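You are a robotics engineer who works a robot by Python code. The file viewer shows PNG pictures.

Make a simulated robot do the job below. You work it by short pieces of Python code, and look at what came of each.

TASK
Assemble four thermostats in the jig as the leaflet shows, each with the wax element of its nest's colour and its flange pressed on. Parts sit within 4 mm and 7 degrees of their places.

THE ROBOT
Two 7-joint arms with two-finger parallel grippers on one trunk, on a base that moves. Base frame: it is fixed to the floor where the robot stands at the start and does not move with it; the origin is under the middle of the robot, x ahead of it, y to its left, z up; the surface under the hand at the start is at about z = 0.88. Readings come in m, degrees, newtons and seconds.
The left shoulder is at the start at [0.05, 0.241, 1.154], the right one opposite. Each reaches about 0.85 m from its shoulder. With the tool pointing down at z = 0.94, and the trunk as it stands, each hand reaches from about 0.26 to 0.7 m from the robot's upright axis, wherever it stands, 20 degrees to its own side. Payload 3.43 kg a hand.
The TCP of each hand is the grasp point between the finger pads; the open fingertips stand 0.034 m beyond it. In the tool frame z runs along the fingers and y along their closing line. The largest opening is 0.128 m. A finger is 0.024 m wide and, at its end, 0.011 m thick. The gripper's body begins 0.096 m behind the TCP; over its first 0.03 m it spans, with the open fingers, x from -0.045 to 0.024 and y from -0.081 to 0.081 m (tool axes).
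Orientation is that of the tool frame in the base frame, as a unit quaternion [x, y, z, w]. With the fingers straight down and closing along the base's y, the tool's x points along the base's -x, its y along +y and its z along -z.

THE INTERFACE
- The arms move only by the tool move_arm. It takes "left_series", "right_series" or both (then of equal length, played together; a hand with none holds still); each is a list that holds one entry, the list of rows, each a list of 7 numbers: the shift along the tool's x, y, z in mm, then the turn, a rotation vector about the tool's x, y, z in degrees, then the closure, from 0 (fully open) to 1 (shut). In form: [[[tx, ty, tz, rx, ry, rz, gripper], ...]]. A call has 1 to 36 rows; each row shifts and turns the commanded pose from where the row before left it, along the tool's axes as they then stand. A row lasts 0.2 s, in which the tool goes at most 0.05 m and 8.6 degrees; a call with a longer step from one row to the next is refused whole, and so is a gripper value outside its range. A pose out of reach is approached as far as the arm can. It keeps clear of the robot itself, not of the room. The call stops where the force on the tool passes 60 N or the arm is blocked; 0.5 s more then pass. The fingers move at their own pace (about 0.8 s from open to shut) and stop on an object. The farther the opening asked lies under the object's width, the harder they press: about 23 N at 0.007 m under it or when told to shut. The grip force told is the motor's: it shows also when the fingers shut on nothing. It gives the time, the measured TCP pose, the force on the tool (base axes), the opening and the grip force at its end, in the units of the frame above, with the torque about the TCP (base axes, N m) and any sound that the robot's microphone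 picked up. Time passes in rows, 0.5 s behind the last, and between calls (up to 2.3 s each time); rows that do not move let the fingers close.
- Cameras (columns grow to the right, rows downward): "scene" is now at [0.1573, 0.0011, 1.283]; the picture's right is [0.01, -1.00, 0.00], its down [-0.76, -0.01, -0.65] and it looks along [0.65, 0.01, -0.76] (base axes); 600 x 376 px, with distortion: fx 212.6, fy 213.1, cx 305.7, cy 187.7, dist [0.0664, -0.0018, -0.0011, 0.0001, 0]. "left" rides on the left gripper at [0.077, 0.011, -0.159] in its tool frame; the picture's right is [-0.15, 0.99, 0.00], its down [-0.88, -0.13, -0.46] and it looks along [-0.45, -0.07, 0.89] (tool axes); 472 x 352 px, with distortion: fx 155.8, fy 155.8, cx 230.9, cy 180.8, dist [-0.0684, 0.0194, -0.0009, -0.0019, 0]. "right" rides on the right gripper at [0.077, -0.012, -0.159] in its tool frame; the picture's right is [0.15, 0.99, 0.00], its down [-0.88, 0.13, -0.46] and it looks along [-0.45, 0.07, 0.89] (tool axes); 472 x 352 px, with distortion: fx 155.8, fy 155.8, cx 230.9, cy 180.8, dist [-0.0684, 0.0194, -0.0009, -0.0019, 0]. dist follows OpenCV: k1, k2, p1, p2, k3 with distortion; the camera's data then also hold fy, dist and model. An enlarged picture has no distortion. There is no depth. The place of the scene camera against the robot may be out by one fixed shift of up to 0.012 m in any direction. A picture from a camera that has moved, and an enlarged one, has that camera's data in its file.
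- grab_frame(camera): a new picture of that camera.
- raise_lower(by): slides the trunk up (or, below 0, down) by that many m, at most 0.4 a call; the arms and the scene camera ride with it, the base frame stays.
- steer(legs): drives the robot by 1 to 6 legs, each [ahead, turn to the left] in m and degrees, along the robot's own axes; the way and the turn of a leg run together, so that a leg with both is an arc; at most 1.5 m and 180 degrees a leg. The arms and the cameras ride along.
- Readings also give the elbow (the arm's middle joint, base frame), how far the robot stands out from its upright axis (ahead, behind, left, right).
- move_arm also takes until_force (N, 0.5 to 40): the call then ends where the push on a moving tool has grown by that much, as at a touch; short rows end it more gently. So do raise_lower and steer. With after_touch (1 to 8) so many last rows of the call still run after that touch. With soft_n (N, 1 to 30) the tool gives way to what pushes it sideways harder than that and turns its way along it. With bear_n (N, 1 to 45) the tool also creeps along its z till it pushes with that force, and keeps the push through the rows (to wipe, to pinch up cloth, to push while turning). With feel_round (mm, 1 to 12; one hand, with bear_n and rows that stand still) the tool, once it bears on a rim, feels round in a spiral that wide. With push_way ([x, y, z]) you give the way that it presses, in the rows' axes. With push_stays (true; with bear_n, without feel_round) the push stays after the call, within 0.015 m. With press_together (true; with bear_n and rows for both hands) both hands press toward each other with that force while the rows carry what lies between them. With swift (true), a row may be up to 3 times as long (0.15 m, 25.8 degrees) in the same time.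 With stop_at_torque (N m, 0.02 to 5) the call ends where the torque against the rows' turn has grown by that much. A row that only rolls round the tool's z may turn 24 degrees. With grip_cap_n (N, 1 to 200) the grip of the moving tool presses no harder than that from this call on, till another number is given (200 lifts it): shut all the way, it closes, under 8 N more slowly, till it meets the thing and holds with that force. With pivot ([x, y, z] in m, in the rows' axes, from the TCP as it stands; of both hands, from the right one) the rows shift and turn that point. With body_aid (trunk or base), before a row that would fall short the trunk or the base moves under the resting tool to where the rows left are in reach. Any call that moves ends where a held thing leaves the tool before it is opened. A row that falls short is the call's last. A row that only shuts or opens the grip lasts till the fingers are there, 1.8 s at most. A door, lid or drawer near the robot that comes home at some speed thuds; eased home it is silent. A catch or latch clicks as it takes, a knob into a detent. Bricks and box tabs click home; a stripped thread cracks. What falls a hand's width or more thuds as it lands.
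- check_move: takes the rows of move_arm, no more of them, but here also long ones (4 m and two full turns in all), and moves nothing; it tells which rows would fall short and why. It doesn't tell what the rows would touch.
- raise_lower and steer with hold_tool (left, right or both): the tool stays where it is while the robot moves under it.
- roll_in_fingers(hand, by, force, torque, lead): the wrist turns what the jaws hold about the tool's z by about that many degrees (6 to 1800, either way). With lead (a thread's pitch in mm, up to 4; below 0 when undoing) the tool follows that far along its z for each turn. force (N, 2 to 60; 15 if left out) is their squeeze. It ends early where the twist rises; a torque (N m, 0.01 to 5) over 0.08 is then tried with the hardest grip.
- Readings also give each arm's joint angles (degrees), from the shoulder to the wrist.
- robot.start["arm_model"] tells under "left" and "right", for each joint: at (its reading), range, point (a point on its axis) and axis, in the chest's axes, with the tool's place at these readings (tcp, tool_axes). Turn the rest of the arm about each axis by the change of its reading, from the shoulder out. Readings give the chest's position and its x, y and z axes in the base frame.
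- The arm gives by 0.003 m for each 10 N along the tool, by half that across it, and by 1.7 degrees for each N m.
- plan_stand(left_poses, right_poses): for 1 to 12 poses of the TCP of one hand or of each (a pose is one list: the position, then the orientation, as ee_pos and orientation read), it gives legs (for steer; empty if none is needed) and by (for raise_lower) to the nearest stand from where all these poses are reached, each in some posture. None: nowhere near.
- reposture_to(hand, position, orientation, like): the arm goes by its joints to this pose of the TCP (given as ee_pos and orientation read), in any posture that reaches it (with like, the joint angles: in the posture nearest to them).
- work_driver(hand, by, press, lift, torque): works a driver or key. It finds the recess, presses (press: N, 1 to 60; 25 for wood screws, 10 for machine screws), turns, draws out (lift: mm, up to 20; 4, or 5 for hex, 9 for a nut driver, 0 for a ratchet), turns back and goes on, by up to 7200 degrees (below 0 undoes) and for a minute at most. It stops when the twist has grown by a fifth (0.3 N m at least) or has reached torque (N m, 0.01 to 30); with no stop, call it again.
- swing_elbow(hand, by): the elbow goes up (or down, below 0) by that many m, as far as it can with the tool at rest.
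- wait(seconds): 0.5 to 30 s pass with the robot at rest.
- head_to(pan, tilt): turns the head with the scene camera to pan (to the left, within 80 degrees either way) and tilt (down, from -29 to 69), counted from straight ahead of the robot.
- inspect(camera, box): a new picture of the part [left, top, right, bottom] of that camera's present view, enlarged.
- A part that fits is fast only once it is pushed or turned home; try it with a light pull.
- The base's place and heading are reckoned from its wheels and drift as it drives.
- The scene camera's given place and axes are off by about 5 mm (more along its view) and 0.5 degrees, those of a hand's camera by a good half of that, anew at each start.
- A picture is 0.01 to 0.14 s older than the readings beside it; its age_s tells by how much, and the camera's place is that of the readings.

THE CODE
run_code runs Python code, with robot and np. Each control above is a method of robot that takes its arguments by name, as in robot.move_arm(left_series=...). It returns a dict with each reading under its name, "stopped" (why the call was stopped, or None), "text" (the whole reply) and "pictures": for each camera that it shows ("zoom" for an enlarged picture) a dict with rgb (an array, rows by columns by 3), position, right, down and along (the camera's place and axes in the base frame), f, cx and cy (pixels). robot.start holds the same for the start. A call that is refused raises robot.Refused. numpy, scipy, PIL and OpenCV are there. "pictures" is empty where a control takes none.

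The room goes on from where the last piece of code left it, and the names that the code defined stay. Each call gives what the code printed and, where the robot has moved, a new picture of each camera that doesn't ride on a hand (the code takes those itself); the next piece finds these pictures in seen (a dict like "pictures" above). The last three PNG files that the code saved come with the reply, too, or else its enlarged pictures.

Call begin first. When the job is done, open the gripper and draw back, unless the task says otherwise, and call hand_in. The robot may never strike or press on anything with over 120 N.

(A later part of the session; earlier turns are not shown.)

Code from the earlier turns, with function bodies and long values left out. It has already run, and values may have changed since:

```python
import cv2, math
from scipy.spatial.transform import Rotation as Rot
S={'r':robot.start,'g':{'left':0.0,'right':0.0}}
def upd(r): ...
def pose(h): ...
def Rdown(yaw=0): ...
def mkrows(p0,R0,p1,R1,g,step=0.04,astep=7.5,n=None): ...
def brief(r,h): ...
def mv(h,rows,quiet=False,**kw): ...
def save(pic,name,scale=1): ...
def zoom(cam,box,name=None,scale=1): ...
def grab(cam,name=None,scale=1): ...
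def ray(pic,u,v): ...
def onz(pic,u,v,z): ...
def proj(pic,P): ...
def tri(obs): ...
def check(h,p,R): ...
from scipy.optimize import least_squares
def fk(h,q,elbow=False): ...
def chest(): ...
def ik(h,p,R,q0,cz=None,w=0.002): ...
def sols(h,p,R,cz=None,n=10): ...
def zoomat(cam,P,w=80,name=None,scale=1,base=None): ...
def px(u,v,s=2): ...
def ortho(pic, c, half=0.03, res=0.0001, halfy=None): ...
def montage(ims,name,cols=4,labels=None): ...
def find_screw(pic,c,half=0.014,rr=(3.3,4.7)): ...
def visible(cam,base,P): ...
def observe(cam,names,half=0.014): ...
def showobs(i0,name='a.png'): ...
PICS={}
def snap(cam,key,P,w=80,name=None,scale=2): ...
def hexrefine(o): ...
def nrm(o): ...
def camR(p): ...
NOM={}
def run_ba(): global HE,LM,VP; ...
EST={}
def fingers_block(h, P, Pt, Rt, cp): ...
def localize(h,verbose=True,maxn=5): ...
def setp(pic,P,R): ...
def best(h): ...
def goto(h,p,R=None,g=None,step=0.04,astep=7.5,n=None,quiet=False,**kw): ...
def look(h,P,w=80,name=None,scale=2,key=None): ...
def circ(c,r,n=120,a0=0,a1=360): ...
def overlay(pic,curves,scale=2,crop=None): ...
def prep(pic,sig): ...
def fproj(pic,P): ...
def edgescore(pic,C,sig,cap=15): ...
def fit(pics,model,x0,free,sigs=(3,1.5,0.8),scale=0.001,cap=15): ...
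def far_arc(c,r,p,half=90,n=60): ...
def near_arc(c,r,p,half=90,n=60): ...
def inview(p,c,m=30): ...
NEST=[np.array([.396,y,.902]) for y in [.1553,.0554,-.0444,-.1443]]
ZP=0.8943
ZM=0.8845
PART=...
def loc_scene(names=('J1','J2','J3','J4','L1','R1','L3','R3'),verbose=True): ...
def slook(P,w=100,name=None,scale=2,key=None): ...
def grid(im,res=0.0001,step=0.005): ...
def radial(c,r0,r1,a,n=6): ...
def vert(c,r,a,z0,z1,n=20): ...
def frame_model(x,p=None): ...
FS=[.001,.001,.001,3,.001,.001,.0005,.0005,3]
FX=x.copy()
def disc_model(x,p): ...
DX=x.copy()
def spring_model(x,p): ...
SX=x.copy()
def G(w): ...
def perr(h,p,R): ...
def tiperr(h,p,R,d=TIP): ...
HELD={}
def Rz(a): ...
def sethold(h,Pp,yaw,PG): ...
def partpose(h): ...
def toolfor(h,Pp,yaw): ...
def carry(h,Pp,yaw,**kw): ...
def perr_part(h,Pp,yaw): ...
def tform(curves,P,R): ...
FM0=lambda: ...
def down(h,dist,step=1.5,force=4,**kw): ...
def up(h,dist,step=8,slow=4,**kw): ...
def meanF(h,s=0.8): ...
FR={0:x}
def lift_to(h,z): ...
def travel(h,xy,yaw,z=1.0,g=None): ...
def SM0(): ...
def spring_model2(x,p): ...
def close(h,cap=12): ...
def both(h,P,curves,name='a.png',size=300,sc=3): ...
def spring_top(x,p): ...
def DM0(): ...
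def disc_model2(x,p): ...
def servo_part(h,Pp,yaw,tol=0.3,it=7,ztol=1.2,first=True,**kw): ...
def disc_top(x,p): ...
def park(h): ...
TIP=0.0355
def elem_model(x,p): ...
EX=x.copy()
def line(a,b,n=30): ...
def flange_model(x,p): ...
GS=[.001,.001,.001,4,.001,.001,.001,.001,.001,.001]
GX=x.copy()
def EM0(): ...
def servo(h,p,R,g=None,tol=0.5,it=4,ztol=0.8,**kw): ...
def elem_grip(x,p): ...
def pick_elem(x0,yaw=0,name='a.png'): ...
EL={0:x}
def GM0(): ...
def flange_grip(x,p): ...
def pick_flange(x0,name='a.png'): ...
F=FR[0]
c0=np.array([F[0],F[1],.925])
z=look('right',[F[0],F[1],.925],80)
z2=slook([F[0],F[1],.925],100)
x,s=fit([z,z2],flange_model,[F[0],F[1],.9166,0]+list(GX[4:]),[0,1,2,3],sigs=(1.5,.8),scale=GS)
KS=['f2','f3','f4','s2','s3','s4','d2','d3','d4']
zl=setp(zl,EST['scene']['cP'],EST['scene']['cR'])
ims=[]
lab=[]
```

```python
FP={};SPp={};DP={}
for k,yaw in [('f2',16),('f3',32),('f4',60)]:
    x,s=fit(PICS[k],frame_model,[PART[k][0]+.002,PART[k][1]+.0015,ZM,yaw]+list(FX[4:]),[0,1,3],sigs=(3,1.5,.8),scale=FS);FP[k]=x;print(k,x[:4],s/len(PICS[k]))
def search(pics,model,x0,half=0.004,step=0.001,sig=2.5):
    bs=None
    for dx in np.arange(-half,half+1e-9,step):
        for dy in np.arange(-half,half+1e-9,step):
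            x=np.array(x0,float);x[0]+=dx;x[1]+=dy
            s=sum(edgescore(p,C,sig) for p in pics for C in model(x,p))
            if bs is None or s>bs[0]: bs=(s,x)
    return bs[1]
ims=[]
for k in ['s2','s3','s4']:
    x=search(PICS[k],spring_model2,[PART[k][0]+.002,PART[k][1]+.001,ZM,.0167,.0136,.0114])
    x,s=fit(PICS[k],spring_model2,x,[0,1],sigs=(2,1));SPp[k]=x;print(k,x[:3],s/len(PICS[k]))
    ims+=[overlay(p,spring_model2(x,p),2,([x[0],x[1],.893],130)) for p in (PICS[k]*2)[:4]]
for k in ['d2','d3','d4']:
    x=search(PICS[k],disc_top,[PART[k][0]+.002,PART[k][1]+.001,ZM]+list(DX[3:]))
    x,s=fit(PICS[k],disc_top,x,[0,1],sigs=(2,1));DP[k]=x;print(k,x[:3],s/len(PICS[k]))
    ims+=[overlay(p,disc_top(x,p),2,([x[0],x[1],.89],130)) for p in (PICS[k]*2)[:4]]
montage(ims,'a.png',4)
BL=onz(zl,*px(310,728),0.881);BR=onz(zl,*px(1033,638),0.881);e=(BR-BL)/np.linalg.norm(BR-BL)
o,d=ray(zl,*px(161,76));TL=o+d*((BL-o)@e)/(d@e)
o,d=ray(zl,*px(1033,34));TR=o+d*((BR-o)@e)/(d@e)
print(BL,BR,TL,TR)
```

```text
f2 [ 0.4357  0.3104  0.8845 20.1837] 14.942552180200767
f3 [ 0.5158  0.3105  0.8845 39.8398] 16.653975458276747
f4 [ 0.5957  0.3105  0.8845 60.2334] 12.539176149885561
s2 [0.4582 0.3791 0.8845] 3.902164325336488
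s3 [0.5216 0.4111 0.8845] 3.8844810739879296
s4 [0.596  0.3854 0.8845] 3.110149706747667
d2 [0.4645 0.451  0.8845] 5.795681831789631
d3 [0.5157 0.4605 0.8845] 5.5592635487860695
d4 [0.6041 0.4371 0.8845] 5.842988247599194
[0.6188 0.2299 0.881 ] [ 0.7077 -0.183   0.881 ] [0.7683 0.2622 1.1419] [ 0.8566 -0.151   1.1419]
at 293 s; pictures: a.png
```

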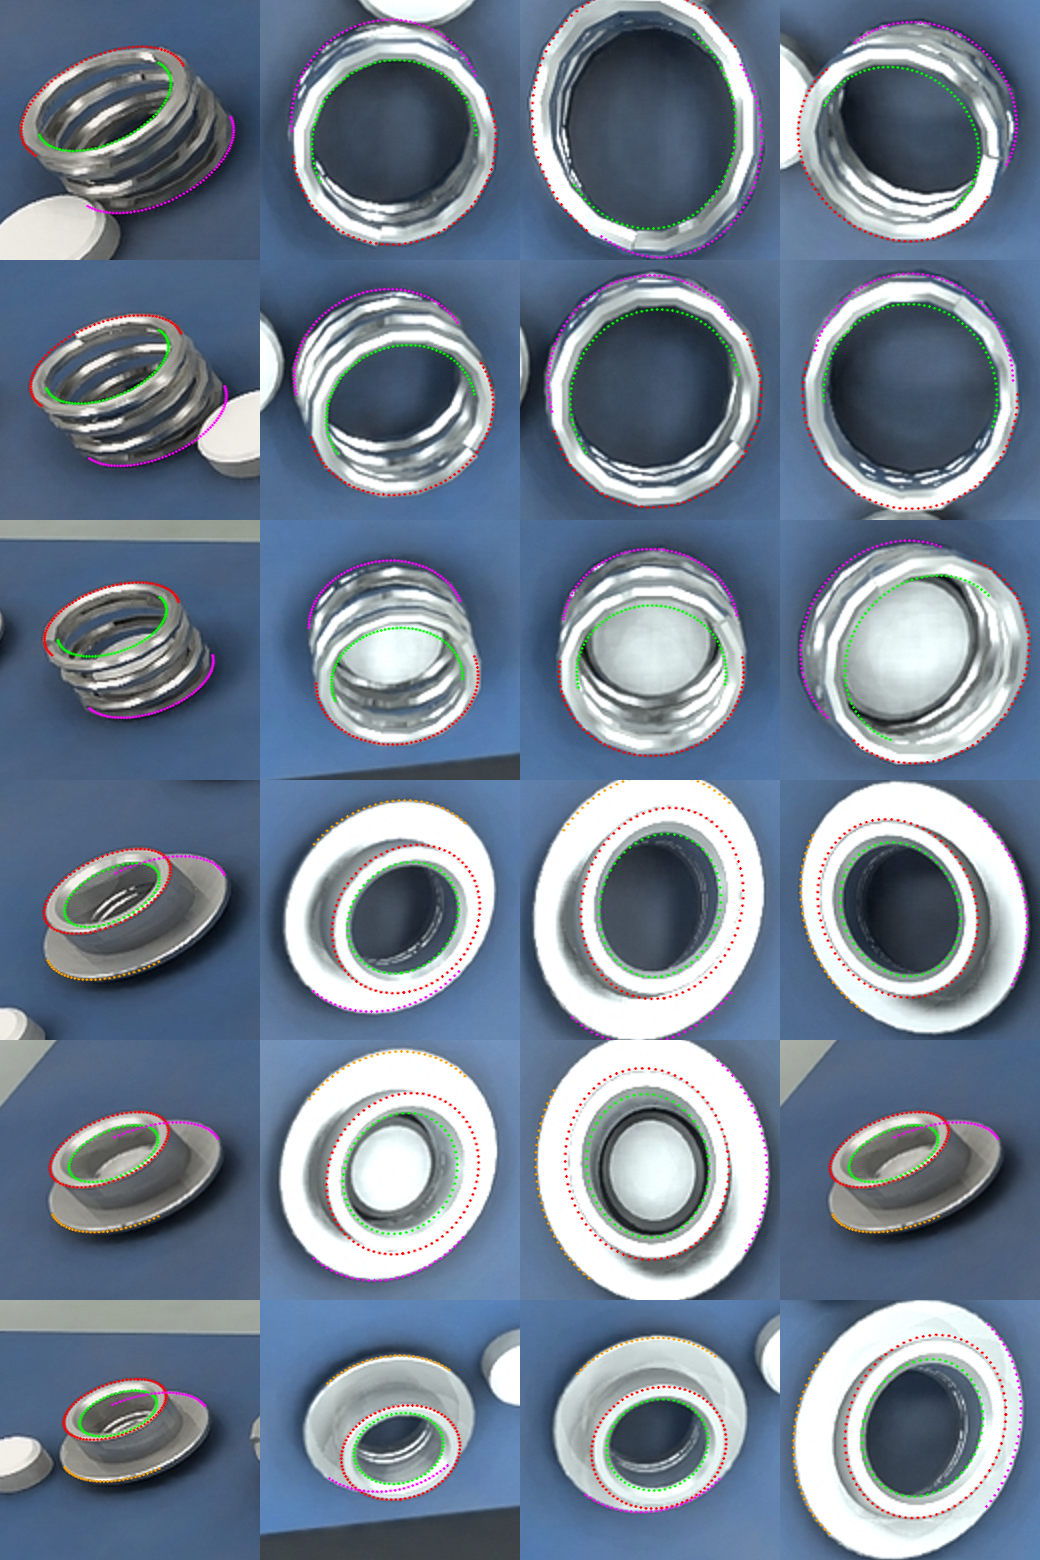

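```python
def frame_grip(x,p):
    m=frame_model(x);return m
def pick_frame(x0,name='a.png'):
    h='left';c=x0[:2];yaw=x0[3]
    travel(h,c,yaw,1.0,G(0.05))
    servo(h,[c[0],c[1],0.96],Rdown(yaw),tol=1.2,it=1,ztol=3)
    r=servo(h,[c[0],c[1],ZM+0.0115+TIP],Rdown(yaw),tol=0.5,ztol=0.8,until_force=3)
    if r['stopped']: return False
    z=look(h,[c[0],c[1],0.9],80);i0=overlay(z,frame_model(x0),2,([c[0],c[1],.895],230))
    close(h,12);PG=best(h)
    z=look(h,[c[0],c[1],0.9],80)
    x,s=fit([z],frame_grip,x0,[0,1,3],sigs=(2,1),scale=FS);print(x[:4],s,x0[:4])
    sethold(h,x[:3],x[3],PG);print(HELD[h][0])
    i1=overlay(z,tform(FM0(),*partpose(h)),2,(partpose(h)[0]+[0,0,.01],230))
    up(h,85,step=10,slow=10,until_force=8)
    z=look(h,best(h)[0]+[0,0,-0.03],80)
    i2=overlay(z,tform(FM0(),*partpose(h)),2,(partpose(h)[0]+[0,0,.01],230))
    montage([i0,i1,i2],name,3);return True
def over_frame(i,name='b.png'):
    N=NEST[i]
    carry('left',[N[0],N[1],0.97],0)
    carry('left',[N[0],N[1],0.92],0,quiet=True)
    r=servo_part('left',[N[0],N[1],0.9055],0,until_force=3);localize('left')
    both('left',N+[0,0,.005],tform(FM0(),*partpose('left'))+[circ(N,.028,150),circ(N,.019,100)],name,size=280,sc=2)
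if pick_frame(FP['f2']): over_frame(1)
```

```text
servo errs [[0.5, 0.9, 0.1]] rot [ 0.01 -0.23  0.35]
  servo errs [[-0.3, 0.4, -0.2], [-0.3, -0.3, -0.2]] rot [ 0.08 -0.14 -0.18]
left t 302.0 pos [0.4376 0.3102 0.9309] ypr [20.4  0.   0. ] F [1.1, 0.8, -0.5] T [0.01, 0.0, 0.02] open 0.033 grip 11.4 stopped: None
   >> left joints allow a turn about the tool's z of: [230.0, -110.0]
loc left [0.436  0.3105 0.9318] ypr [20.37  0.03 -0.07] ['J2', 'L1', 'J1', 'L2'] corr [-1.6  0.3  0.9  1.2  0.5  0.4] maxres 0.4
[ 0.4361  0.3102  0.8845 20.056 ] 12.547216304589998 [ 0.4357  0.3104  0.8845 20.1837]
[-0.     -0.0002  0.0473]
left t 306.4 pos [0.4381 0.3106 1.0175] ypr [20.4  0.  -0.1] F [0.1, -0.3, 0.1] T [0.02, -0.02, -0.01] open 0.033 grip 11.1 stopped: None
   >> left joints allow a turn about the tool's z of: [230.0, -110.0]
loc left [0.4369 0.3103 1.0172] ypr [20.37  0.05 -0.07] ['J2', 'J1', 'L1', 'L2'] corr [-1.2 -0.3 -0.3 -0.8  0.5  0.4] maxres 0.5
left t 308.3 pos [0.3956 0.0574 1.0173] ypr [ 0.3  0.  -0.2] F [0.4, 0.3, -0.1] T [-0.02, 0.0, -0.03] open 0.033 grip 11.4 stopped: None
   >> left joints allow a turn about the tool's z of: [250.0, -130.0]
  part errs [[0.6, -0.6, -0.1], [-0.4, 0.4, 0.6], [-0.1, -0.1, -0.0]] rot [-0.28  0.11 -0.02]
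loc left [0.396  0.0555 0.9528] ypr [ 0.34 -0.09  0.21] ['J2', 'J1', 'L1', 'J4', 'J3'] corr [-0.1 -0.8 -0.8  0.3 -3.5  2.1] maxres 1.0
scene [ 0.1662 -0.0047  1.2799] ['J1', 'J2', 'J3', 'J4', 'L1', 'R1', 'L3', 'R3'] [-0.  -0.1 -0.1 -0.1 -0.1  0. ] 0.5
at 312 s; pictures: scene, a.png, b.png
```

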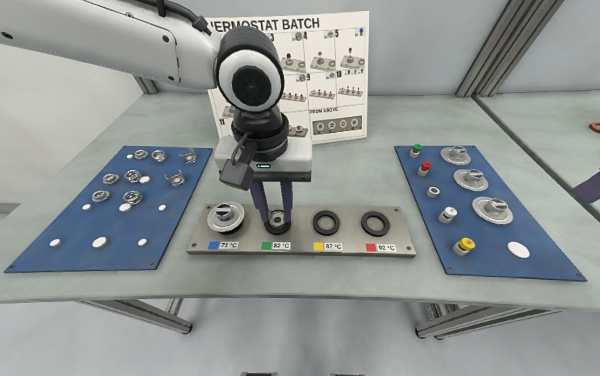

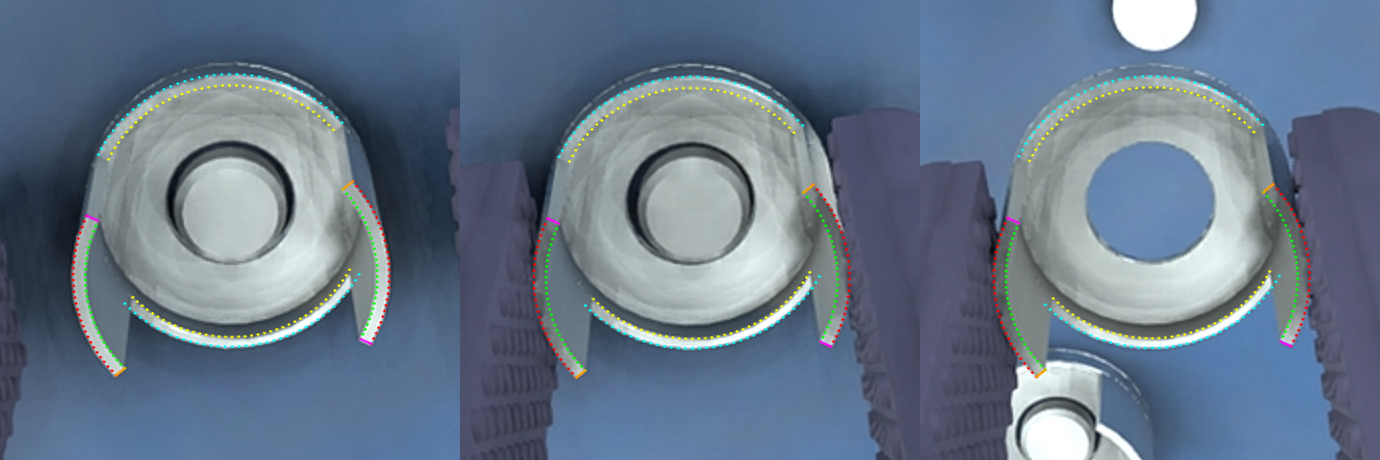

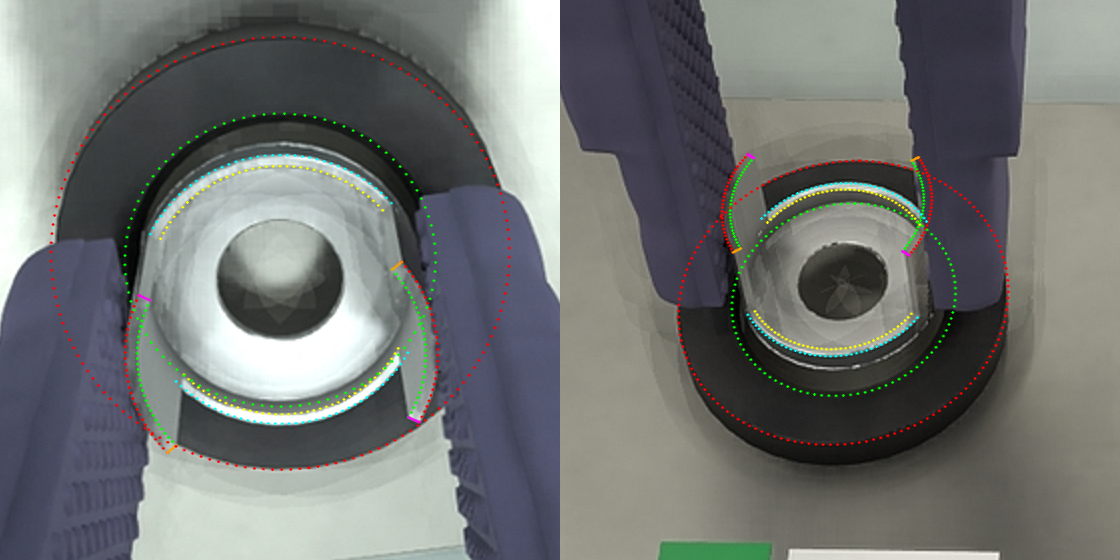

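```python
def nudge(h,xy,tol=0.4,it=3):
    for k in range(it):
        localize(h,False);P,R=partpose(h);e=np.r_[(np.array(xy)-P[:2])*1000,0]
        if np.linalg.norm(e)<tol: break
        v=best(h)[1].inv().apply(e*0.8)
        r=mv(h,[[float(v[0]),float(v[1]),float(v[2]),0,0,0,S['g'][h]]],quiet=True,until_force=4)
        if r['stopped']: brief(r,h);break
    localize(h,False);print('after nudge',partpose(h)[0],S['r'][h+'_force'])
def set_frame(i,name='a.png'):
    N=NEST[i]
    r=down('left',14);localize('left');P=partpose('left')[0];print(P)
    if abs(P[2]-ZP)>0.0012: print('NOT SEATED');return False
    nudge('left',N[:2])
    mv('left',[[0,0,0,0,0,0,G(0.046)]],quiet=True)
    up('left',55,quiet=True)
    z=look('left',N,80);z2=slook(N+[0,0,.01],100)
    x,s=fit([z,z2],frame_model,[N[0],N[1],ZP,0]+list(FX[4:]),[0,1,2,3],sigs=(2,.8),scale=FS);print('frame',i,x[:4],s)
    FR[i]=x
    montage([overlay(p,frame_model(x),2,(N,230)) for p in (z,z2)],name,2);return True
set_frame(1)
```

```text
left t 314.2 pos [0.395  0.0562 0.9436] ypr [0.5 0.1 0.2] F [-1.1, 0.4, 0.1] T [-0.04, 0.03, 0.0] open 0.033 grip 11.5 stopped: stopped in row 10 (left hand): the force on the tool changed by as much as was asked; the commanded pose now lies on the row's line, as far along as the tool got
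   >> left joints allow a turn about the tool's z of: [250.0, -120.0] | stopped in row 10 (left hand): the force on the tool changed by as much as was asked; the commanded pose now lies on the row's line, as far along as the tool got
loc left [0.3954 0.056  0.9417] ypr [ 0.35 -0.08  0.26] ['J2', 'J1', 'L1', 'J4', 'J3'] corr [ 0.4 -0.2 -1.9 -0.6 -3.3  1.9] maxres 0.6
[0.3955 0.056  0.8944]
after nudge [0.3956 0.0554 0.8943] [-0.7, 1.6, 0.4]
loc left [0.3969 0.055  0.9954] ypr [ 0.32 -0.1   0.24] ['J2', 'J1', 'L1', 'J4', 'J3'] corr [ 0.8 -0.1 -0.7 -0.3 -1.7  0.4] maxres 0.7
scene [ 0.1662 -0.0047  1.2817] ['J1', 'J2', 'J3', 'J4', 'L1', 'R1', 'R3'] [-0.1 -0.1 -0.  -0.2 -0.  -0.1] 0.4
frame 1 [0.3956 0.0551 0.8943 0.0865] 36.09115286553073
at 318 s; pictures: scene, a.png
```

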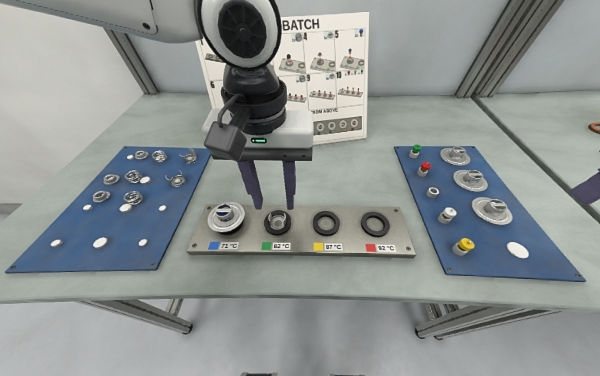

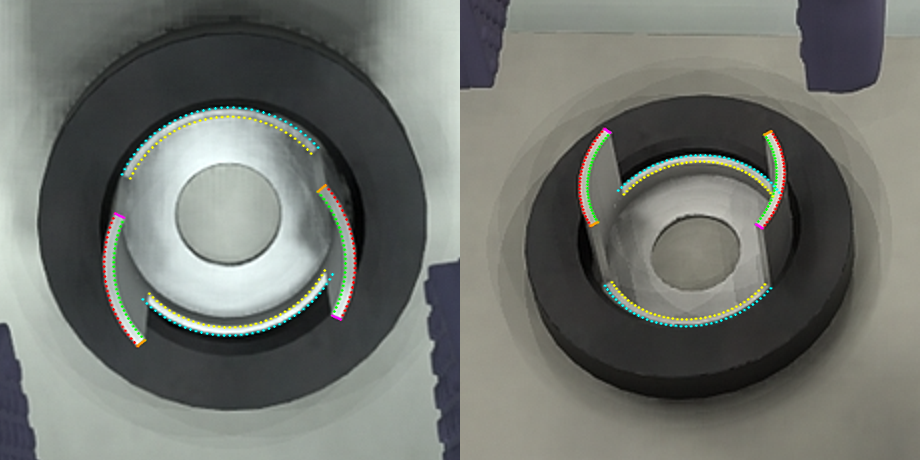

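```python
def find_square(pic,c,half=0.016):
    im,xs,ys=ortho(pic,c,half,0.0001)
    f=cv2.GaussianBlur(im.astype(np.float32),(0,0),1.0);sat=f.max(2)-f.min(2)
    n=im.shape[0]//2;s0=np.median(sat[n-30:n+30,n-30:n+30]);col=np.median(f[n-30:n+30,n-30:n+30].reshape(-1,3),0)
    ch=f-f.mean(2,keepdims=True);cc=col-col.mean();a=(ch@cc)/(cc@cc+1e-6)
    m=(a>0.5).astype(np.uint8);nl,lab,st,cen=cv2.connectedComponentsWithStats(m)
    k=lab[n,n]
    if k==0 or s0<40: return None,0,0,im
    j,i=cen[k];P=np.array([c[0]-(i-n)*1e-4,c[1]-(j-n)*1e-4,c[2]])
    return P,st[k,4]/100.,(st[k,2]/10,st[k,3]/10),im
ims=[];SQ={};P,R=best('left')
for i in range(4):
    c=np.array([0.3495,NEST[i][1]+0.0185,ZP+0.0003]);obs=[]
    for z in (look('left',c,80),slook(c,100)):
        Q,a,wh,im=find_square(z,c);print(i,z['cam'],Q,a,wh);ims.append(im)
        if Q is not None: obs.append((z,*proj(z,Q)[0]))
    if len(obs)==2: print('  tri',tri(obs))
montage(ims,'a.png',4)
```

```text
0 left [0.3459 0.1727 0.8946] 285.52 (np.float64(18.0), np.float64(15.9))
0 scene [0.346  0.1726 0.8946] 283.44 (np.float64(17.9), np.float64(15.9))
  tri (array([0.3459, 0.1725, 0.8949]), array([0., 0.]))
1 left [0.346  0.0725 0.8946] 287.77 (np.float64(18.0), np.float64(16.1))
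1 scene [0.3461 0.0726 0.8946] 285.5 (np.float64(18.0), np.float64(16.0))
  tri (array([0.3459, 0.0725, 0.8949]), array([0., 0.]))
2 left [ 0.3461 -0.0274  0.8946] 284.13 (np.float64(17.9), np.float64(16.0))
2 scene [ 0.3461 -0.0274  0.8946] 290.02 (np.float64(18.1), np.float64(16.2))
  tri (array([ 0.346 , -0.0274,  0.8947]), array([0., 0.]))
3 left [ 0.3461 -0.1274  0.8946] 281.46 (np.float64(17.9), np.float64(15.9))
3 scene [ 0.3461 -0.1273  0.8946] 288.42 (np.float64(18.0), np.float64(16.1))
  tri (array([ 0.3461, -0.1274,  0.8946]), array([0., 0.]))
at 318 s; pictures: a.png
```

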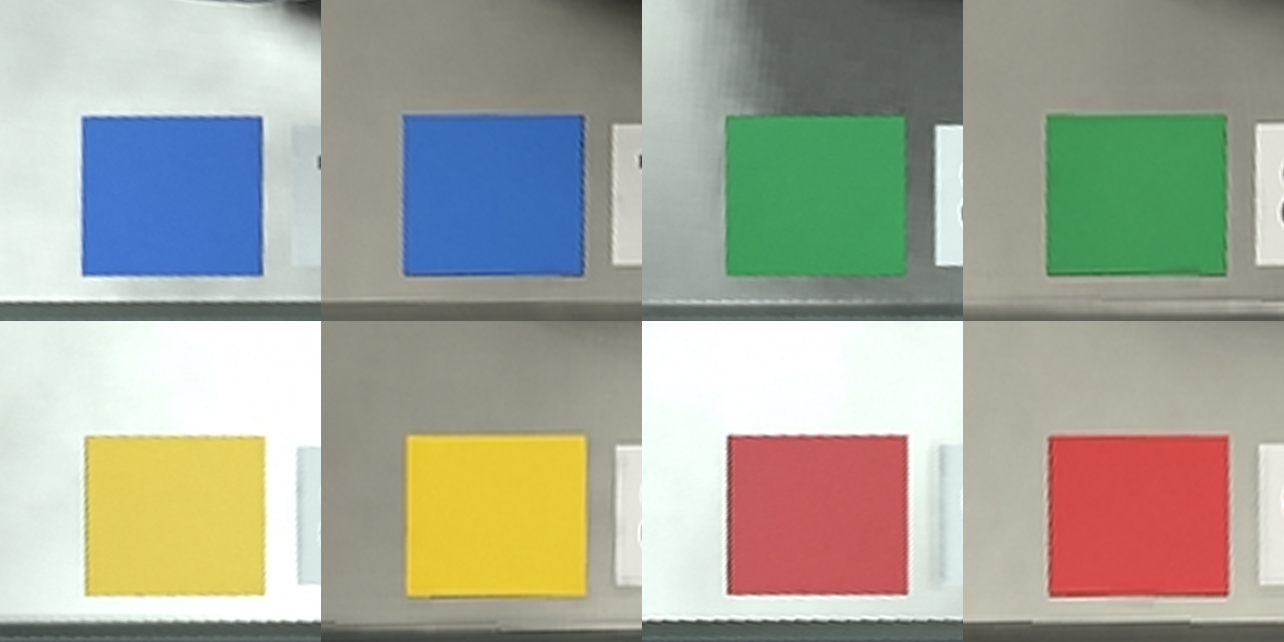

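```python
for i,(x_,y_) in enumerate([(.3459,.1726),(.346,.0725),(.346,-.0274),(.3461,-.1274)]): LM['Q%d'%i]=np.array([x_,y_,0.8947])
def localize(h,verbose=True,maxn=6):
    base=grab(h);P0,R0=pose(h);cp=np.array(base['position']);cR=camR(base)
    Pc=P0+R0.apply(HE[h][0]);Rc=R0*HE[h][1]
    b2=setp(base,Pc,Rc);obs=[]
    cand=sorted(LM,key=lambda n:np.linalg.norm(LM[n]-P0))
    for n in cand:
        if len(obs)>=maxn: break
        P=LM[n]
        if np.linalg.norm(P-Pc)>0.5: continue
        u,v=proj(b2,P)[0]
        if (P-Pc)@b2['along']<0.05 or not(15<u<457 and 15<v<240): continue
        if fingers_block(h,P,P0,R0,Pc): continue
        z=setp(zoomat(h,P,80,None,1,b2),Pc,Rc)
        if n[0]=='Q':
            Q,a,wh,im=find_square(z,P)
            if Q is None or not(274<a<300) or abs(wh[0]-18)>0.7 or abs(wh[1]-16)>0.7: continue
            X=Rc.inv().apply(Q-Pc);obs.append((n,X[:2]/X[2]))
        else:
            Q,s,im=find_screw(z,P,0.0095)
            if s<0.78: continue
            obs.append((n,nrm(dict(pic=z,Q=Q,im=im))))
    def f(v):
        Pt=P0+v[:3]*1e-3;Rt=R0*Rot.from_rotvec(v[3:]*1e-3)
        res=[v/np.array([.65,.65,.65,2,2,2]),(Pt+Rt.apply(NOM[h][0])-cp)/0.7e-3,(cR.inv()*Rt*NOM[h][1]).as_rotvec()/1.2e-3]
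        P=Pt+Rt.apply(HE[h][0]);R=Rt*HE[h][1]
        for n,m in obs:
            X=R.inv().apply(LM[n]-P);res.append((X[:2]/X[2]-m)*X[2]/(0.12e-3*np.linalg.norm(X)/0.27))
        return np.concatenate(res)
    s=least_squares(f,np.zeros(6),loss='soft_l1',f_scale=2);v=s.x
    Pt=P0+v[:3]*1e-3;Rt=R0*Rot.from_rotvec(v[3:]*1e-3)
    EST[h]=dict(t=S['r']['t'],P=Pt,R=Rt,cP=Pt+Rt.apply(HE[h][0]),cR=Rt*HE[h][1])
    EST[h]['base']=setp(base,EST[h]['cP'],EST[h]['cR'])
    if verbose: print('loc',h,Pt,'ypr',np.round((Rt*Rot.from_quat([0,1,0,0]).inv()).as_euler('ZYX',degrees=True),2),[n for n,_ in obs],'corr',v.round(1),'maxres',np.abs(s.fun[12:]).max().round(1) if obs else None)
    return Pt,Rt
localize('left')
def travel(h,xy,yaw,z=1.0,g=None):
    z=max(z,1.005)
    lift_to(h,z)
    r=goto(h,[xy[0],xy[1],z],Rdown(yaw),g,quiet=True)
    if r['stopped'] or 'out of reach' in r['text']: brief(r,h)
    return r
if pick_frame(FP['f3']): over_frame(2)
```

```text
loc left [0.3969 0.0549 0.9955] ypr [ 0.32 -0.09  0.26] ['Q1', 'Q2', 'Q0', 'J2', 'J1', 'Q3'] corr [ 0.8 -0.2 -0.6 -0.6 -1.5  0.4] maxres 0.7
  servo errs [[1.9, -0.8, 1.1], [-0.1, 0.6, -0.4]] rot [-0.09 -0.01  0.37]
  servo errs [[-0.6, 0.5, 0.0], [-0.5, 0.5, 0.3], [-0.5, -0.2, 0.1], [-0.5, -0.6, 0.0], [0.5, 0.1, 0.4]] rot [-0.18  0.04 -0.11]
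left t 327.8 pos [0.5159 0.3099 0.9311] ypr [40.  -0.1  0.1] F [0.8, 1.0, 0.4] T [0.01, 0.0, -0.01] open 0.0328 grip 11.6 stopped: None
   >> left joints allow a turn about the tool's z of: [240.0, -100.0]
loc left [0.5153 0.3099 0.9311] ypr [39.92 -0.13  0.12] ['J2', 'L2'] corr [-0.6 -0.  -0.  -0.9  0.2  1.2] maxres 0.6
[ 0.5159  0.3101  0.8845 39.839 ] 11.099541440796514 [ 0.5158  0.3105  0.8845 39.8398]
[-0.0006 -0.0003  0.0466]
left t 332.4 pos [0.5156 0.3105 1.0163] ypr [40.  -0.1  0.1] F [0.0, -0.2, 0.5] T [-0.02, -0.01, 0.03] open 0.0328 grip 11.1 stopped: None
   >> left joints allow a turn about the tool's z of: [240.0, -100.0]
loc left [0.5149 0.3105 1.0164] ypr [39.93 -0.2   0.03] ['J2', 'L2'] corr [-0.7 -0.   0.1  0.7 -1.   1. ] maxres 0.7
left t 334.8 pos [ 0.3954 -0.0442  1.0197] ypr [ 0.1  0.  -0.1] F [0.7, 0.4, -0.2] T [-0.05, 0.0, 0.02] open 0.0328 grip 11.6 stopped: None
   >> left joints allow a turn about the tool's z of: [250.0, -120.0]
  part errs [[-1.0, -0.4, 1.1], [-0.0, -0.4, 0.5], [0.1, 0.5, -0.5], [0.1, 0.6, -0.6], [0.3, 0.0, -0.5]] rot [-0.32  0.32 -0.01]
loc left [ 0.3948 -0.0445  0.9526] ypr [ 0.09 -0.46  0.44] ['Q2', 'Q3', 'Q1', 'J4', 'J3', 'Q0'] corr [ 0.7 -1.   0.6 -1.6  0.   2.4] maxres 0.7
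scene [ 0.1662 -0.0048  1.2812] ['J1', 'J2', 'J3', 'J4', 'L1', 'R1', 'L3', 'R3'] [-0.1 -0.2 -0.  -0.1 -0.2  0.1] 0.5
at 338 s; pictures: scene, a.png, b.png
```

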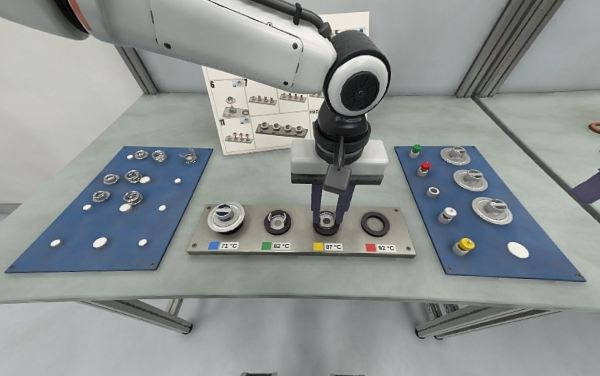

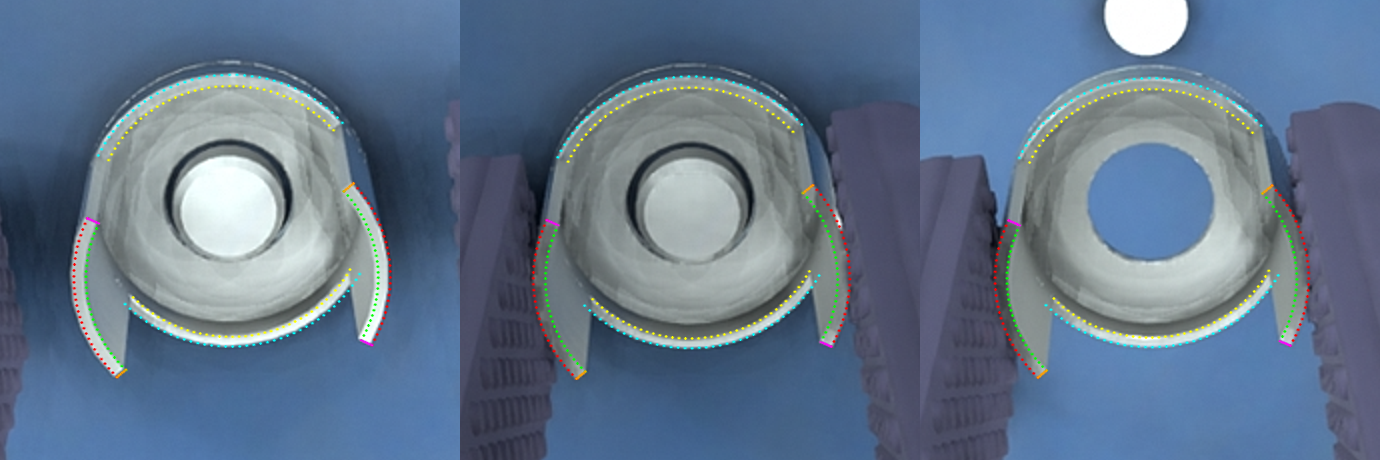

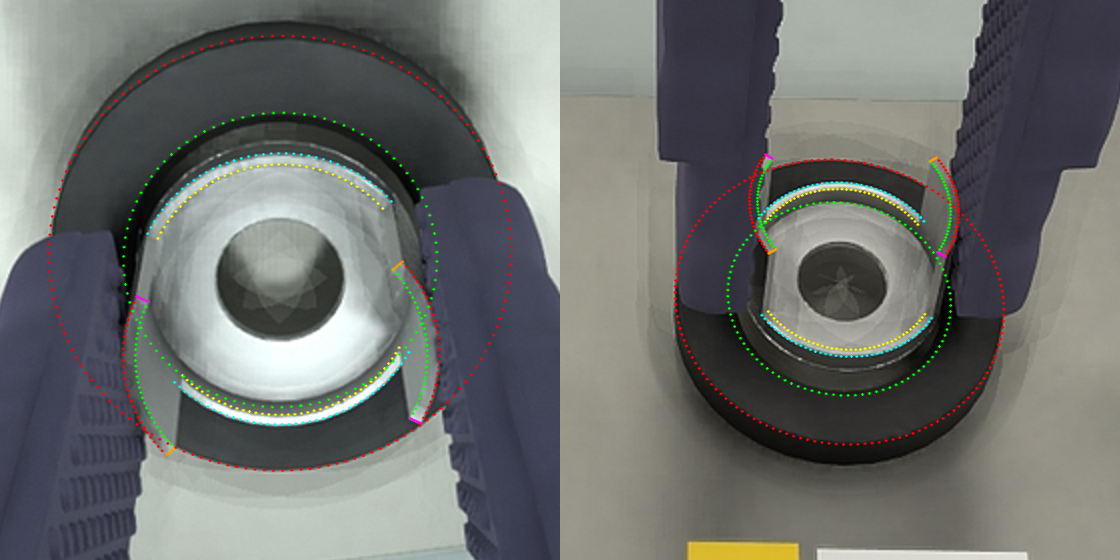

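```python
if set_frame(2):
    travel('left',[0.50,0.31],30,1.005,G(0.05))
    travel('left',FP['f4'][:2],60,1.005,G(0.05));brief(S['r'],'left');print(S['r']['left_joint angles'])
    z=zoom('scene',[100,0,300,190]);save(z,'b.png',2)
```

```text
left t 340.8 pos [ 0.3953 -0.0447  0.941 ] ypr [ 0.2 -0.5  0.3] F [-0.7, 0.6, 0.7] T [0.01, 0.0, 0.0] open 0.0328 grip 11.1 stopped: stopped in row 10 (left hand): the force on the tool changed by as much as was asked; the commanded pose now lies on the row's line, as far along as the tool got
   >> left joints allow a turn about the tool's z of: [260.0, -110.0] | stopped in row 10 (left hand): the force on the tool changed by as much as was asked; the commanded pose now lies on the row's line, as far along as the tool got
loc left [ 0.3954 -0.0447  0.9411] ypr [ 0.1  -0.45  0.4 ] ['Q2', 'Q3', 'Q1', 'J4', 'J3', 'Q0'] corr [ 0.1 -0.   0.1 -1.   0.2  2.2] maxres 0.8
[ 0.3963 -0.0447  0.8946]
after nudge [ 0.3958 -0.0443  0.8946] [-0.4, -1.2, 0.9]
loc left [ 0.3954 -0.0445  0.9961] ypr [ 0.12 -0.59  0.31] ['Q2', 'Q3', 'Q1', 'J4', 'J3', 'Q0'] corr [-0.2  0.4  0.   0.5  1.8 -0.2] maxres 1.1
scene [ 0.1661 -0.0048  1.2812] ['J1', 'J2', 'J3', 'J4', 'L1', 'R1', 'L3', 'R3'] [-0.2 -0.2  0.   0.  -0.3  0.1] 0.5
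frame 2 [ 0.3957 -0.044   0.8941  0.0866] 38.56541374333657
left t 348.6 pos [0.5961 0.3121 1.0064] ypr [59.9 -0.  -0.4] F [-0.2, -0.1, 0.4] T [0.0, -0.02, -0.01] open 0.0498 grip 0.1 stopped: None
   >> left joints allow a turn about the tool's z of: [250.0, -100.0]
[112.8, 32.0, -119.9, 56.4, 115.6, -86.6, 78.5]
at 349 s; pictures: scene, a.png, b.png
```

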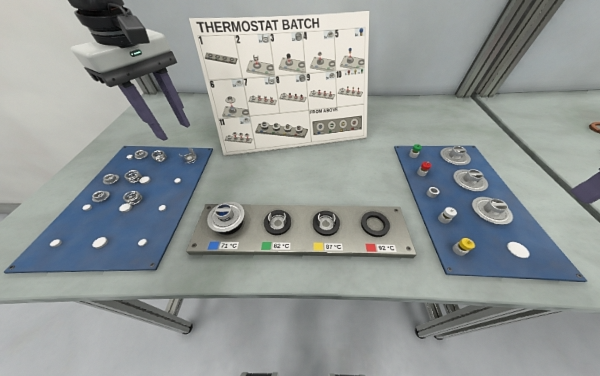

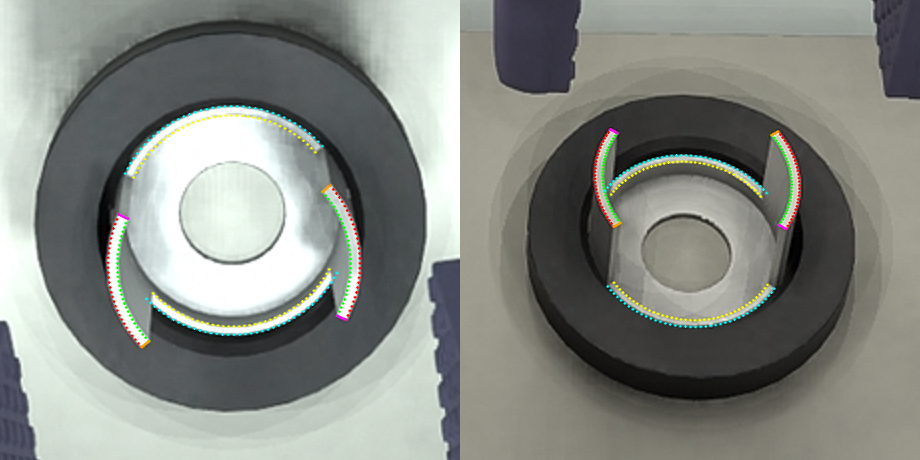

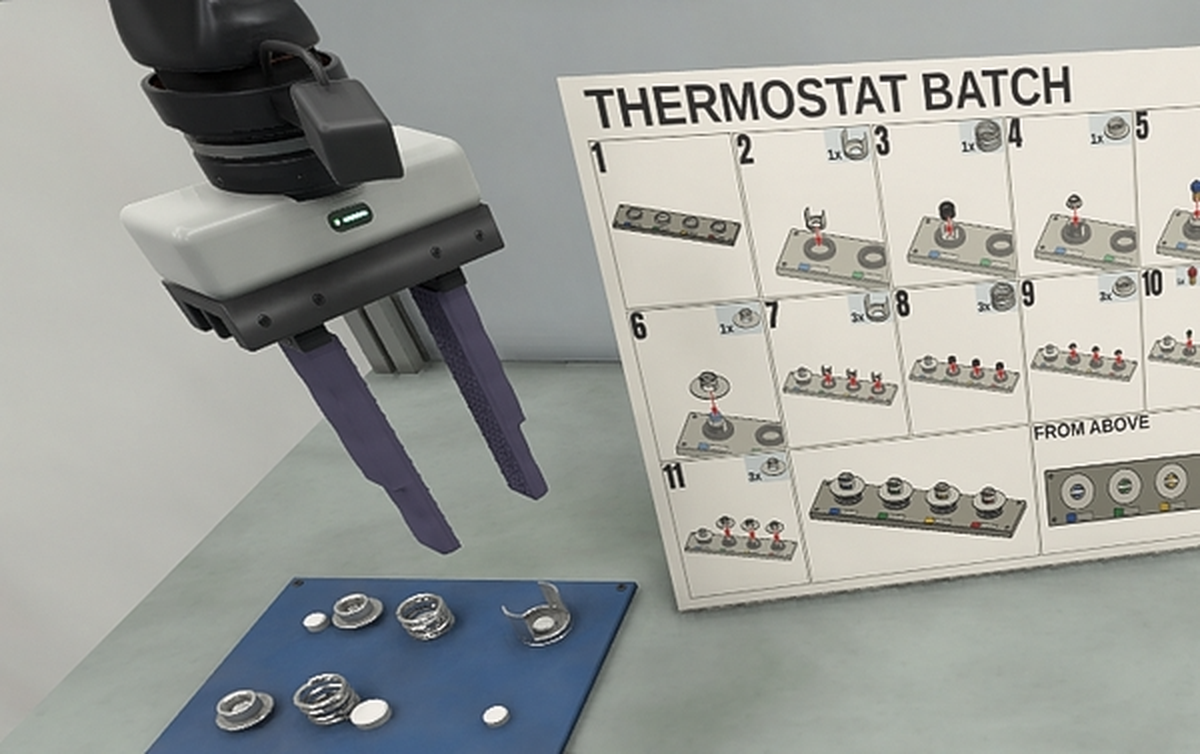

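```python
if pick_frame(FP['f4']):
    carry('left',[0.47,0.2,0.97],20,quiet=True)
    over_frame(3);print(S['r']['left_joint angles'])
```

```text
servo errs [[1.2, 1.1, -0.4], [0.4, 0.2, 0.1]] rot [ 0.16  0.02 -0.03]
  servo errs [[0.1, 2.6, 0.6], [0.4, 0.7, -0.8], [-0.8, -1.2, -0.6], [-0.2, 0.3, 1.2], [0.4, 0.2, -0.7]] rot [ 0.09 -0.04 -0.12]
left t 355.9 pos [0.596  0.3112 0.9319] ypr [60.3  0.2 -0. ] F [0.9, -0.6, 1.1] T [-0.02, 0.01, -0.01] open 0.0327 grip 11.2 stopped: None
   >> left joints allow a turn about the tool's z of: [250.0, -100.0]
loc left [0.5955 0.3104 0.9323] ypr [60.36  0.1  -0.01] ['L3'] corr [-0.5 -0.8  0.4 -0.5 -1.  -1.7] maxres 0.0
[ 0.5959  0.3104  0.8845 60.1345] 12.991283239805163 [ 0.5957  0.3105  0.8845 60.2334]
[-0.0003 -0.0003  0.0478]
left t 360.4 pos [0.5968 0.3113 1.0162] ypr [60.3  0.2 -0. ] F [0.1, -0.5, -0.4] T [0.03, 0.0, 0.01] open 0.0327 grip 11.2 stopped: None
   >> left joints allow a turn about the tool's z of: [250.0, -100.0]
loc left [0.5959 0.3111 1.0162] ypr [60.23  0.15 -0.09] ['L3', 'J2', 'L2'] corr [-0.9 -0.2 -0.   0.9 -0.1  0.5] maxres 1.5
left t 364.3 pos [ 0.3988 -0.146   1.0169] ypr [1.  0.1 0.1] F [0.5, 1.1, 0.0] T [-0.03, 0.0, 0.01] open 0.0327 grip 11.1 stopped: None
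   >> left joints allow a turn about the tool's z of: [250.0, -10.0]
  part errs [[0.5, -0.2, -0.5], [-0.7, -0.4, 0.6], [0.4, 0.6, -0.0], [0.6, -0.2, -0.1], [-0.7, 0.4, -0.4], [0.8, -0.8, -0.4], [-0.8, 0.5, -0.4], [0.1, 0.7, 0.4]] rot [-0.12  0.13  0.4 ]
loc left [ 0.3955 -0.1448  0.9529] ypr [-0.18 -0.02  0.11] ['Q3', 'J3', 'Q2', 'R1', 'Q1'] corr [ 0.6  0.3 -0.6  2.  -2.4  1.2] maxres 0.4
scene [ 0.166  -0.0047  1.2819] ['J1', 'J2', 'J3', 'L1', 'R1', 'L3'] [-0.2 -0.1 -0.1  0.3  0.  -0. ] 0.2
[110.7, -15.5, -107.9, 71.1, 117.4, -75.9, 79.7]
at 370 s; pictures: scene, a.png, b.png
```

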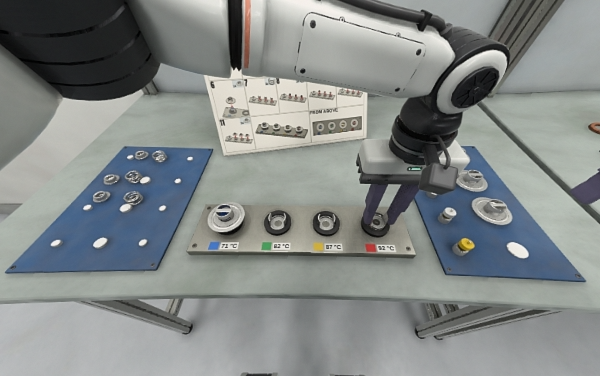

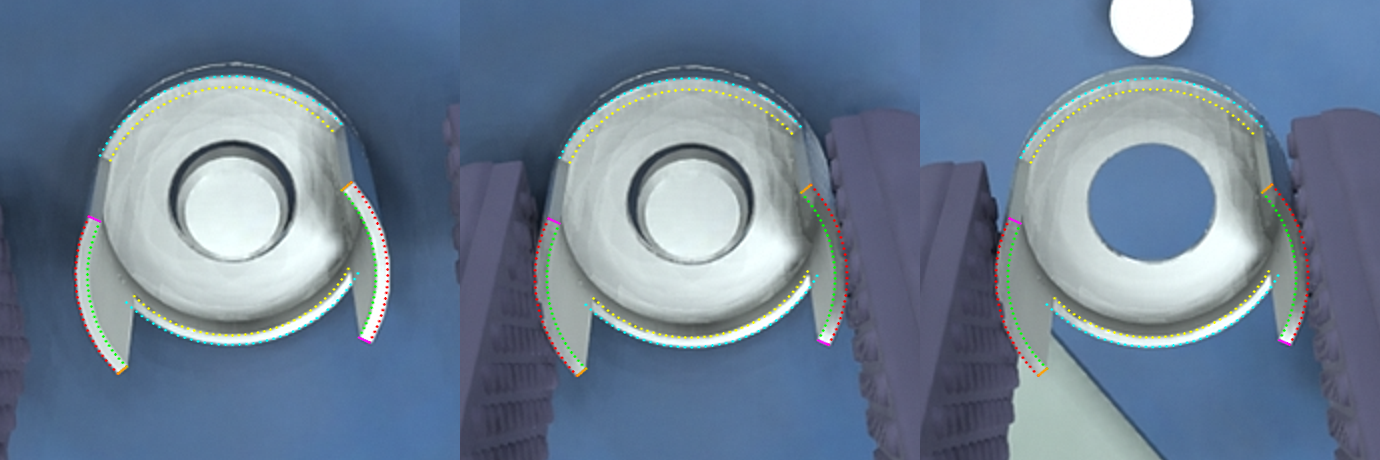

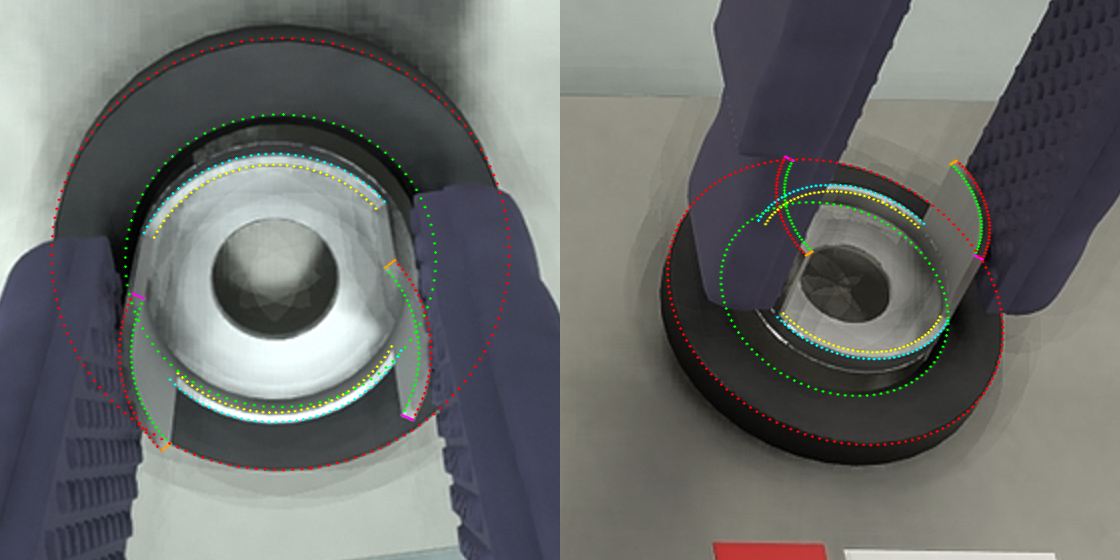

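```python
set_frame(3)
```

```text
left t 372.9 pos [ 0.3949 -0.1436  0.9433] ypr [-0.1  0.1  0.1] F [-1.2, -0.9, 0.5] T [0.0, -0.04, -0.02] open 0.0327 grip 11.4 stopped: stopped in row 10 (left hand): the force on the tool changed by as much as was asked; the commanded pose now lies on the row's line, as far along as the tool got
   >> left joints allow a turn about the tool's z of: [250.0, -30.0] | stopped in row 10 (left hand): the force on the tool changed by as much as was asked; the commanded pose now lies on the row's line, as far along as the tool got
loc left [ 0.3951 -0.144   0.942 ] ypr [-0.18  0.02  0.12] ['Q3', 'J3', 'Q2', 'R1', 'Q1'] corr [ 0.2 -0.4 -1.3 -0.  -1.7  1.1] maxres 0.8
[ 0.3954 -0.1442  0.8942]
after nudge [ 0.3957 -0.1448  0.894 ] [0.3, -0.5, 0.0]
loc left [ 0.395  -0.1446  0.9971] ypr [ 0.33 -0.1   0.16] ['Q3', 'J3', 'Q2', 'R1', 'Q1', 'Q0'] corr [ 0.1  0.1 -0.6  1.2  0.3  2.3] maxres 0.8
scene [ 0.1659 -0.0047  1.2819] ['J1', 'J2', 'J3', 'J4', 'L1', 'R1', 'L3'] [-0.2 -0.1 -0.1  0.3  0.1 -0.1] 0.4
frame 3 [ 0.3956 -0.1448  0.8943  0.0367] 37.417413865821715
at 377 s; pictures: scene, a.png
```

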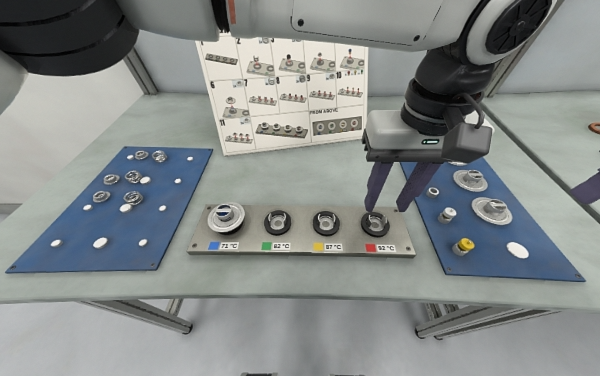

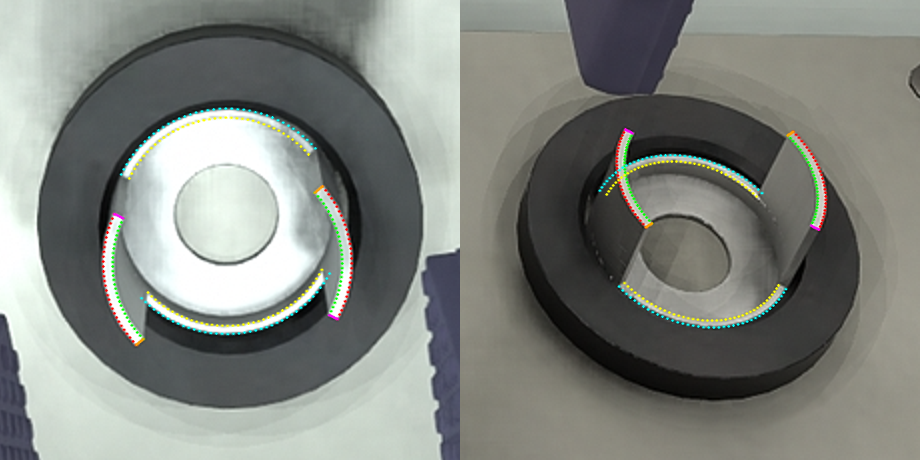

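```python
SX[4]=0.0136
def pick_spring(x0,yaw,name='a.png'):
    h='left';c=x0[:2]
    travel(h,c,yaw,1.0,G(0.042))
    servo(h,[c[0],c[1],0.955],Rdown(yaw),tol=1.2,it=1,ztol=3)
    r=servo(h,[c[0],c[1],ZM+0.0092+TIP],Rdown(yaw),tol=0.6,ztol=0.7,until_force=3)
    if r['stopped']: return False
    z=look(h,[c[0],c[1],0.9],80);i0=overlay(z,spring_model2(x0,z),3,([c[0],c[1],.895],230))
    close(h,10);PG=best(h)
    z=look(h,[c[0],c[1],0.9],80)
    x,s=fit([z],spring_model2,x0,[0,1],sigs=(2,1));print(x[:3],s,x0[:3])
    sethold(h,x[:3],yaw,PG);print(HELD[h][0])
    off=HELD[h][0].copy();off[1]=-0.0002;HELD[h]=(off,HELD[h][1])
    i1=overlay(z,tform(SM0(),*partpose(h)),3,(partpose(h)[0]+[0,0,.01],230))
    up(h,85,step=10,slow=10,until_force=8)
    z=look(h,best(h)[0]+[0,0,-0.03],80)
    i2=overlay(z,tform(SM0(),*partpose(h)),3,(partpose(h)[0]+[0,0,.01],230))
    montage([i0,i1,i2],name,3);return True
def over_spring(i,name='b.png'):
    F=FR[i]
    carry('left',[F[0],F[1],0.97],-90)
    carry('left',[F[0],F[1],0.935],-90,quiet=True)
    servo_part('left',[F[0],F[1],0.9225],-90,tol=0.4,until_force=3);localize('left')
    both('left',[F[0],F[1],.92],tform(SM0(),*partpose('left'))+frame_model(F),name,size=280,sc=3)
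if pick_spring(SPp['s2'],0): over_spring(1)
```

```text
servo errs [[0.1, 0.9, 1.0]] rot [-0.29  0.08  0.3 ]
  servo errs [[0.2, 0.2, 0.2]] rot [-0.19  0.14 -0.25]
left t 385.2 pos [0.4586 0.3796 0.929 ] ypr [ 0.2 -0.   0.2] F [-0.3, -0.5, 0.6] T [0.02, -0.02, -0.03] open 0.0269 grip 9.1 stopped: None
   >> left joints allow a turn about the tool's z of: [200.0, -140.0]
loc left [0.4579 0.3789 0.9288] ypr [ 0.26 -0.16  0.2 ] ['J2', 'L1', 'J1', 'Q0'] corr [-0.7 -0.7 -0.2  0.5 -2.7 -0.5] maxres 1.3
[0.4581 0.3787 0.8845] 3.6477022347627597 [0.4582 0.3791 0.8845]
[-0.     -0.0003  0.0443]
left t 389.6 pos [0.4576 0.3799 1.0156] ypr [ 0.2 -0.   0.2] F [-0.1, -0.6, -0.5] T [0.0, 0.01, 0.02] open 0.0269 grip 8.5 stopped: None
   >> left joints allow a turn about the tool's z of: [200.0, -140.0]
loc left [0.4576 0.3797 1.0144] ypr [ 0.23 -0.18  0.25] ['J2', 'L1', 'L2', 'J1', 'Q0', 'Q1'] corr [-0.  -0.2 -1.2 -0.3 -3.2  0. ] maxres 1.0
left t 392.5 pos [0.3966 0.0561 1.0161] ypr [-89.6  -0.6   0.2] F [0.4, 0.2, 0.3] T [-0.03, 0.0, -0.02] open 0.0269 grip 9.1 stopped: None
   >> left joints allow a turn about the tool's z of: [160.0, -220.0]
  part errs [[-1.6, 0.8, 0.1], [-0.0, -0.1, 0.3]] rot [ 0.24  0.25 -0.08]
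loc left [0.3955 0.0556 0.9664] ypr [-89.66  -0.4    0.45] ['Q1', 'Q0', 'J2', 'J1'] corr [ 0.1 -0.5  0.2  2.1 -2.7 -0.3] maxres 1.0
scene [ 0.1661 -0.0047  1.2813] ['J1', 'J2', 'J3', 'J4', 'L1', 'R1', 'L3', 'R3'] [-0.1 -0.2 -0.  -0.  -0.2  0. ] 0.4
at 395 s; pictures: scene, a.png, b.png
```

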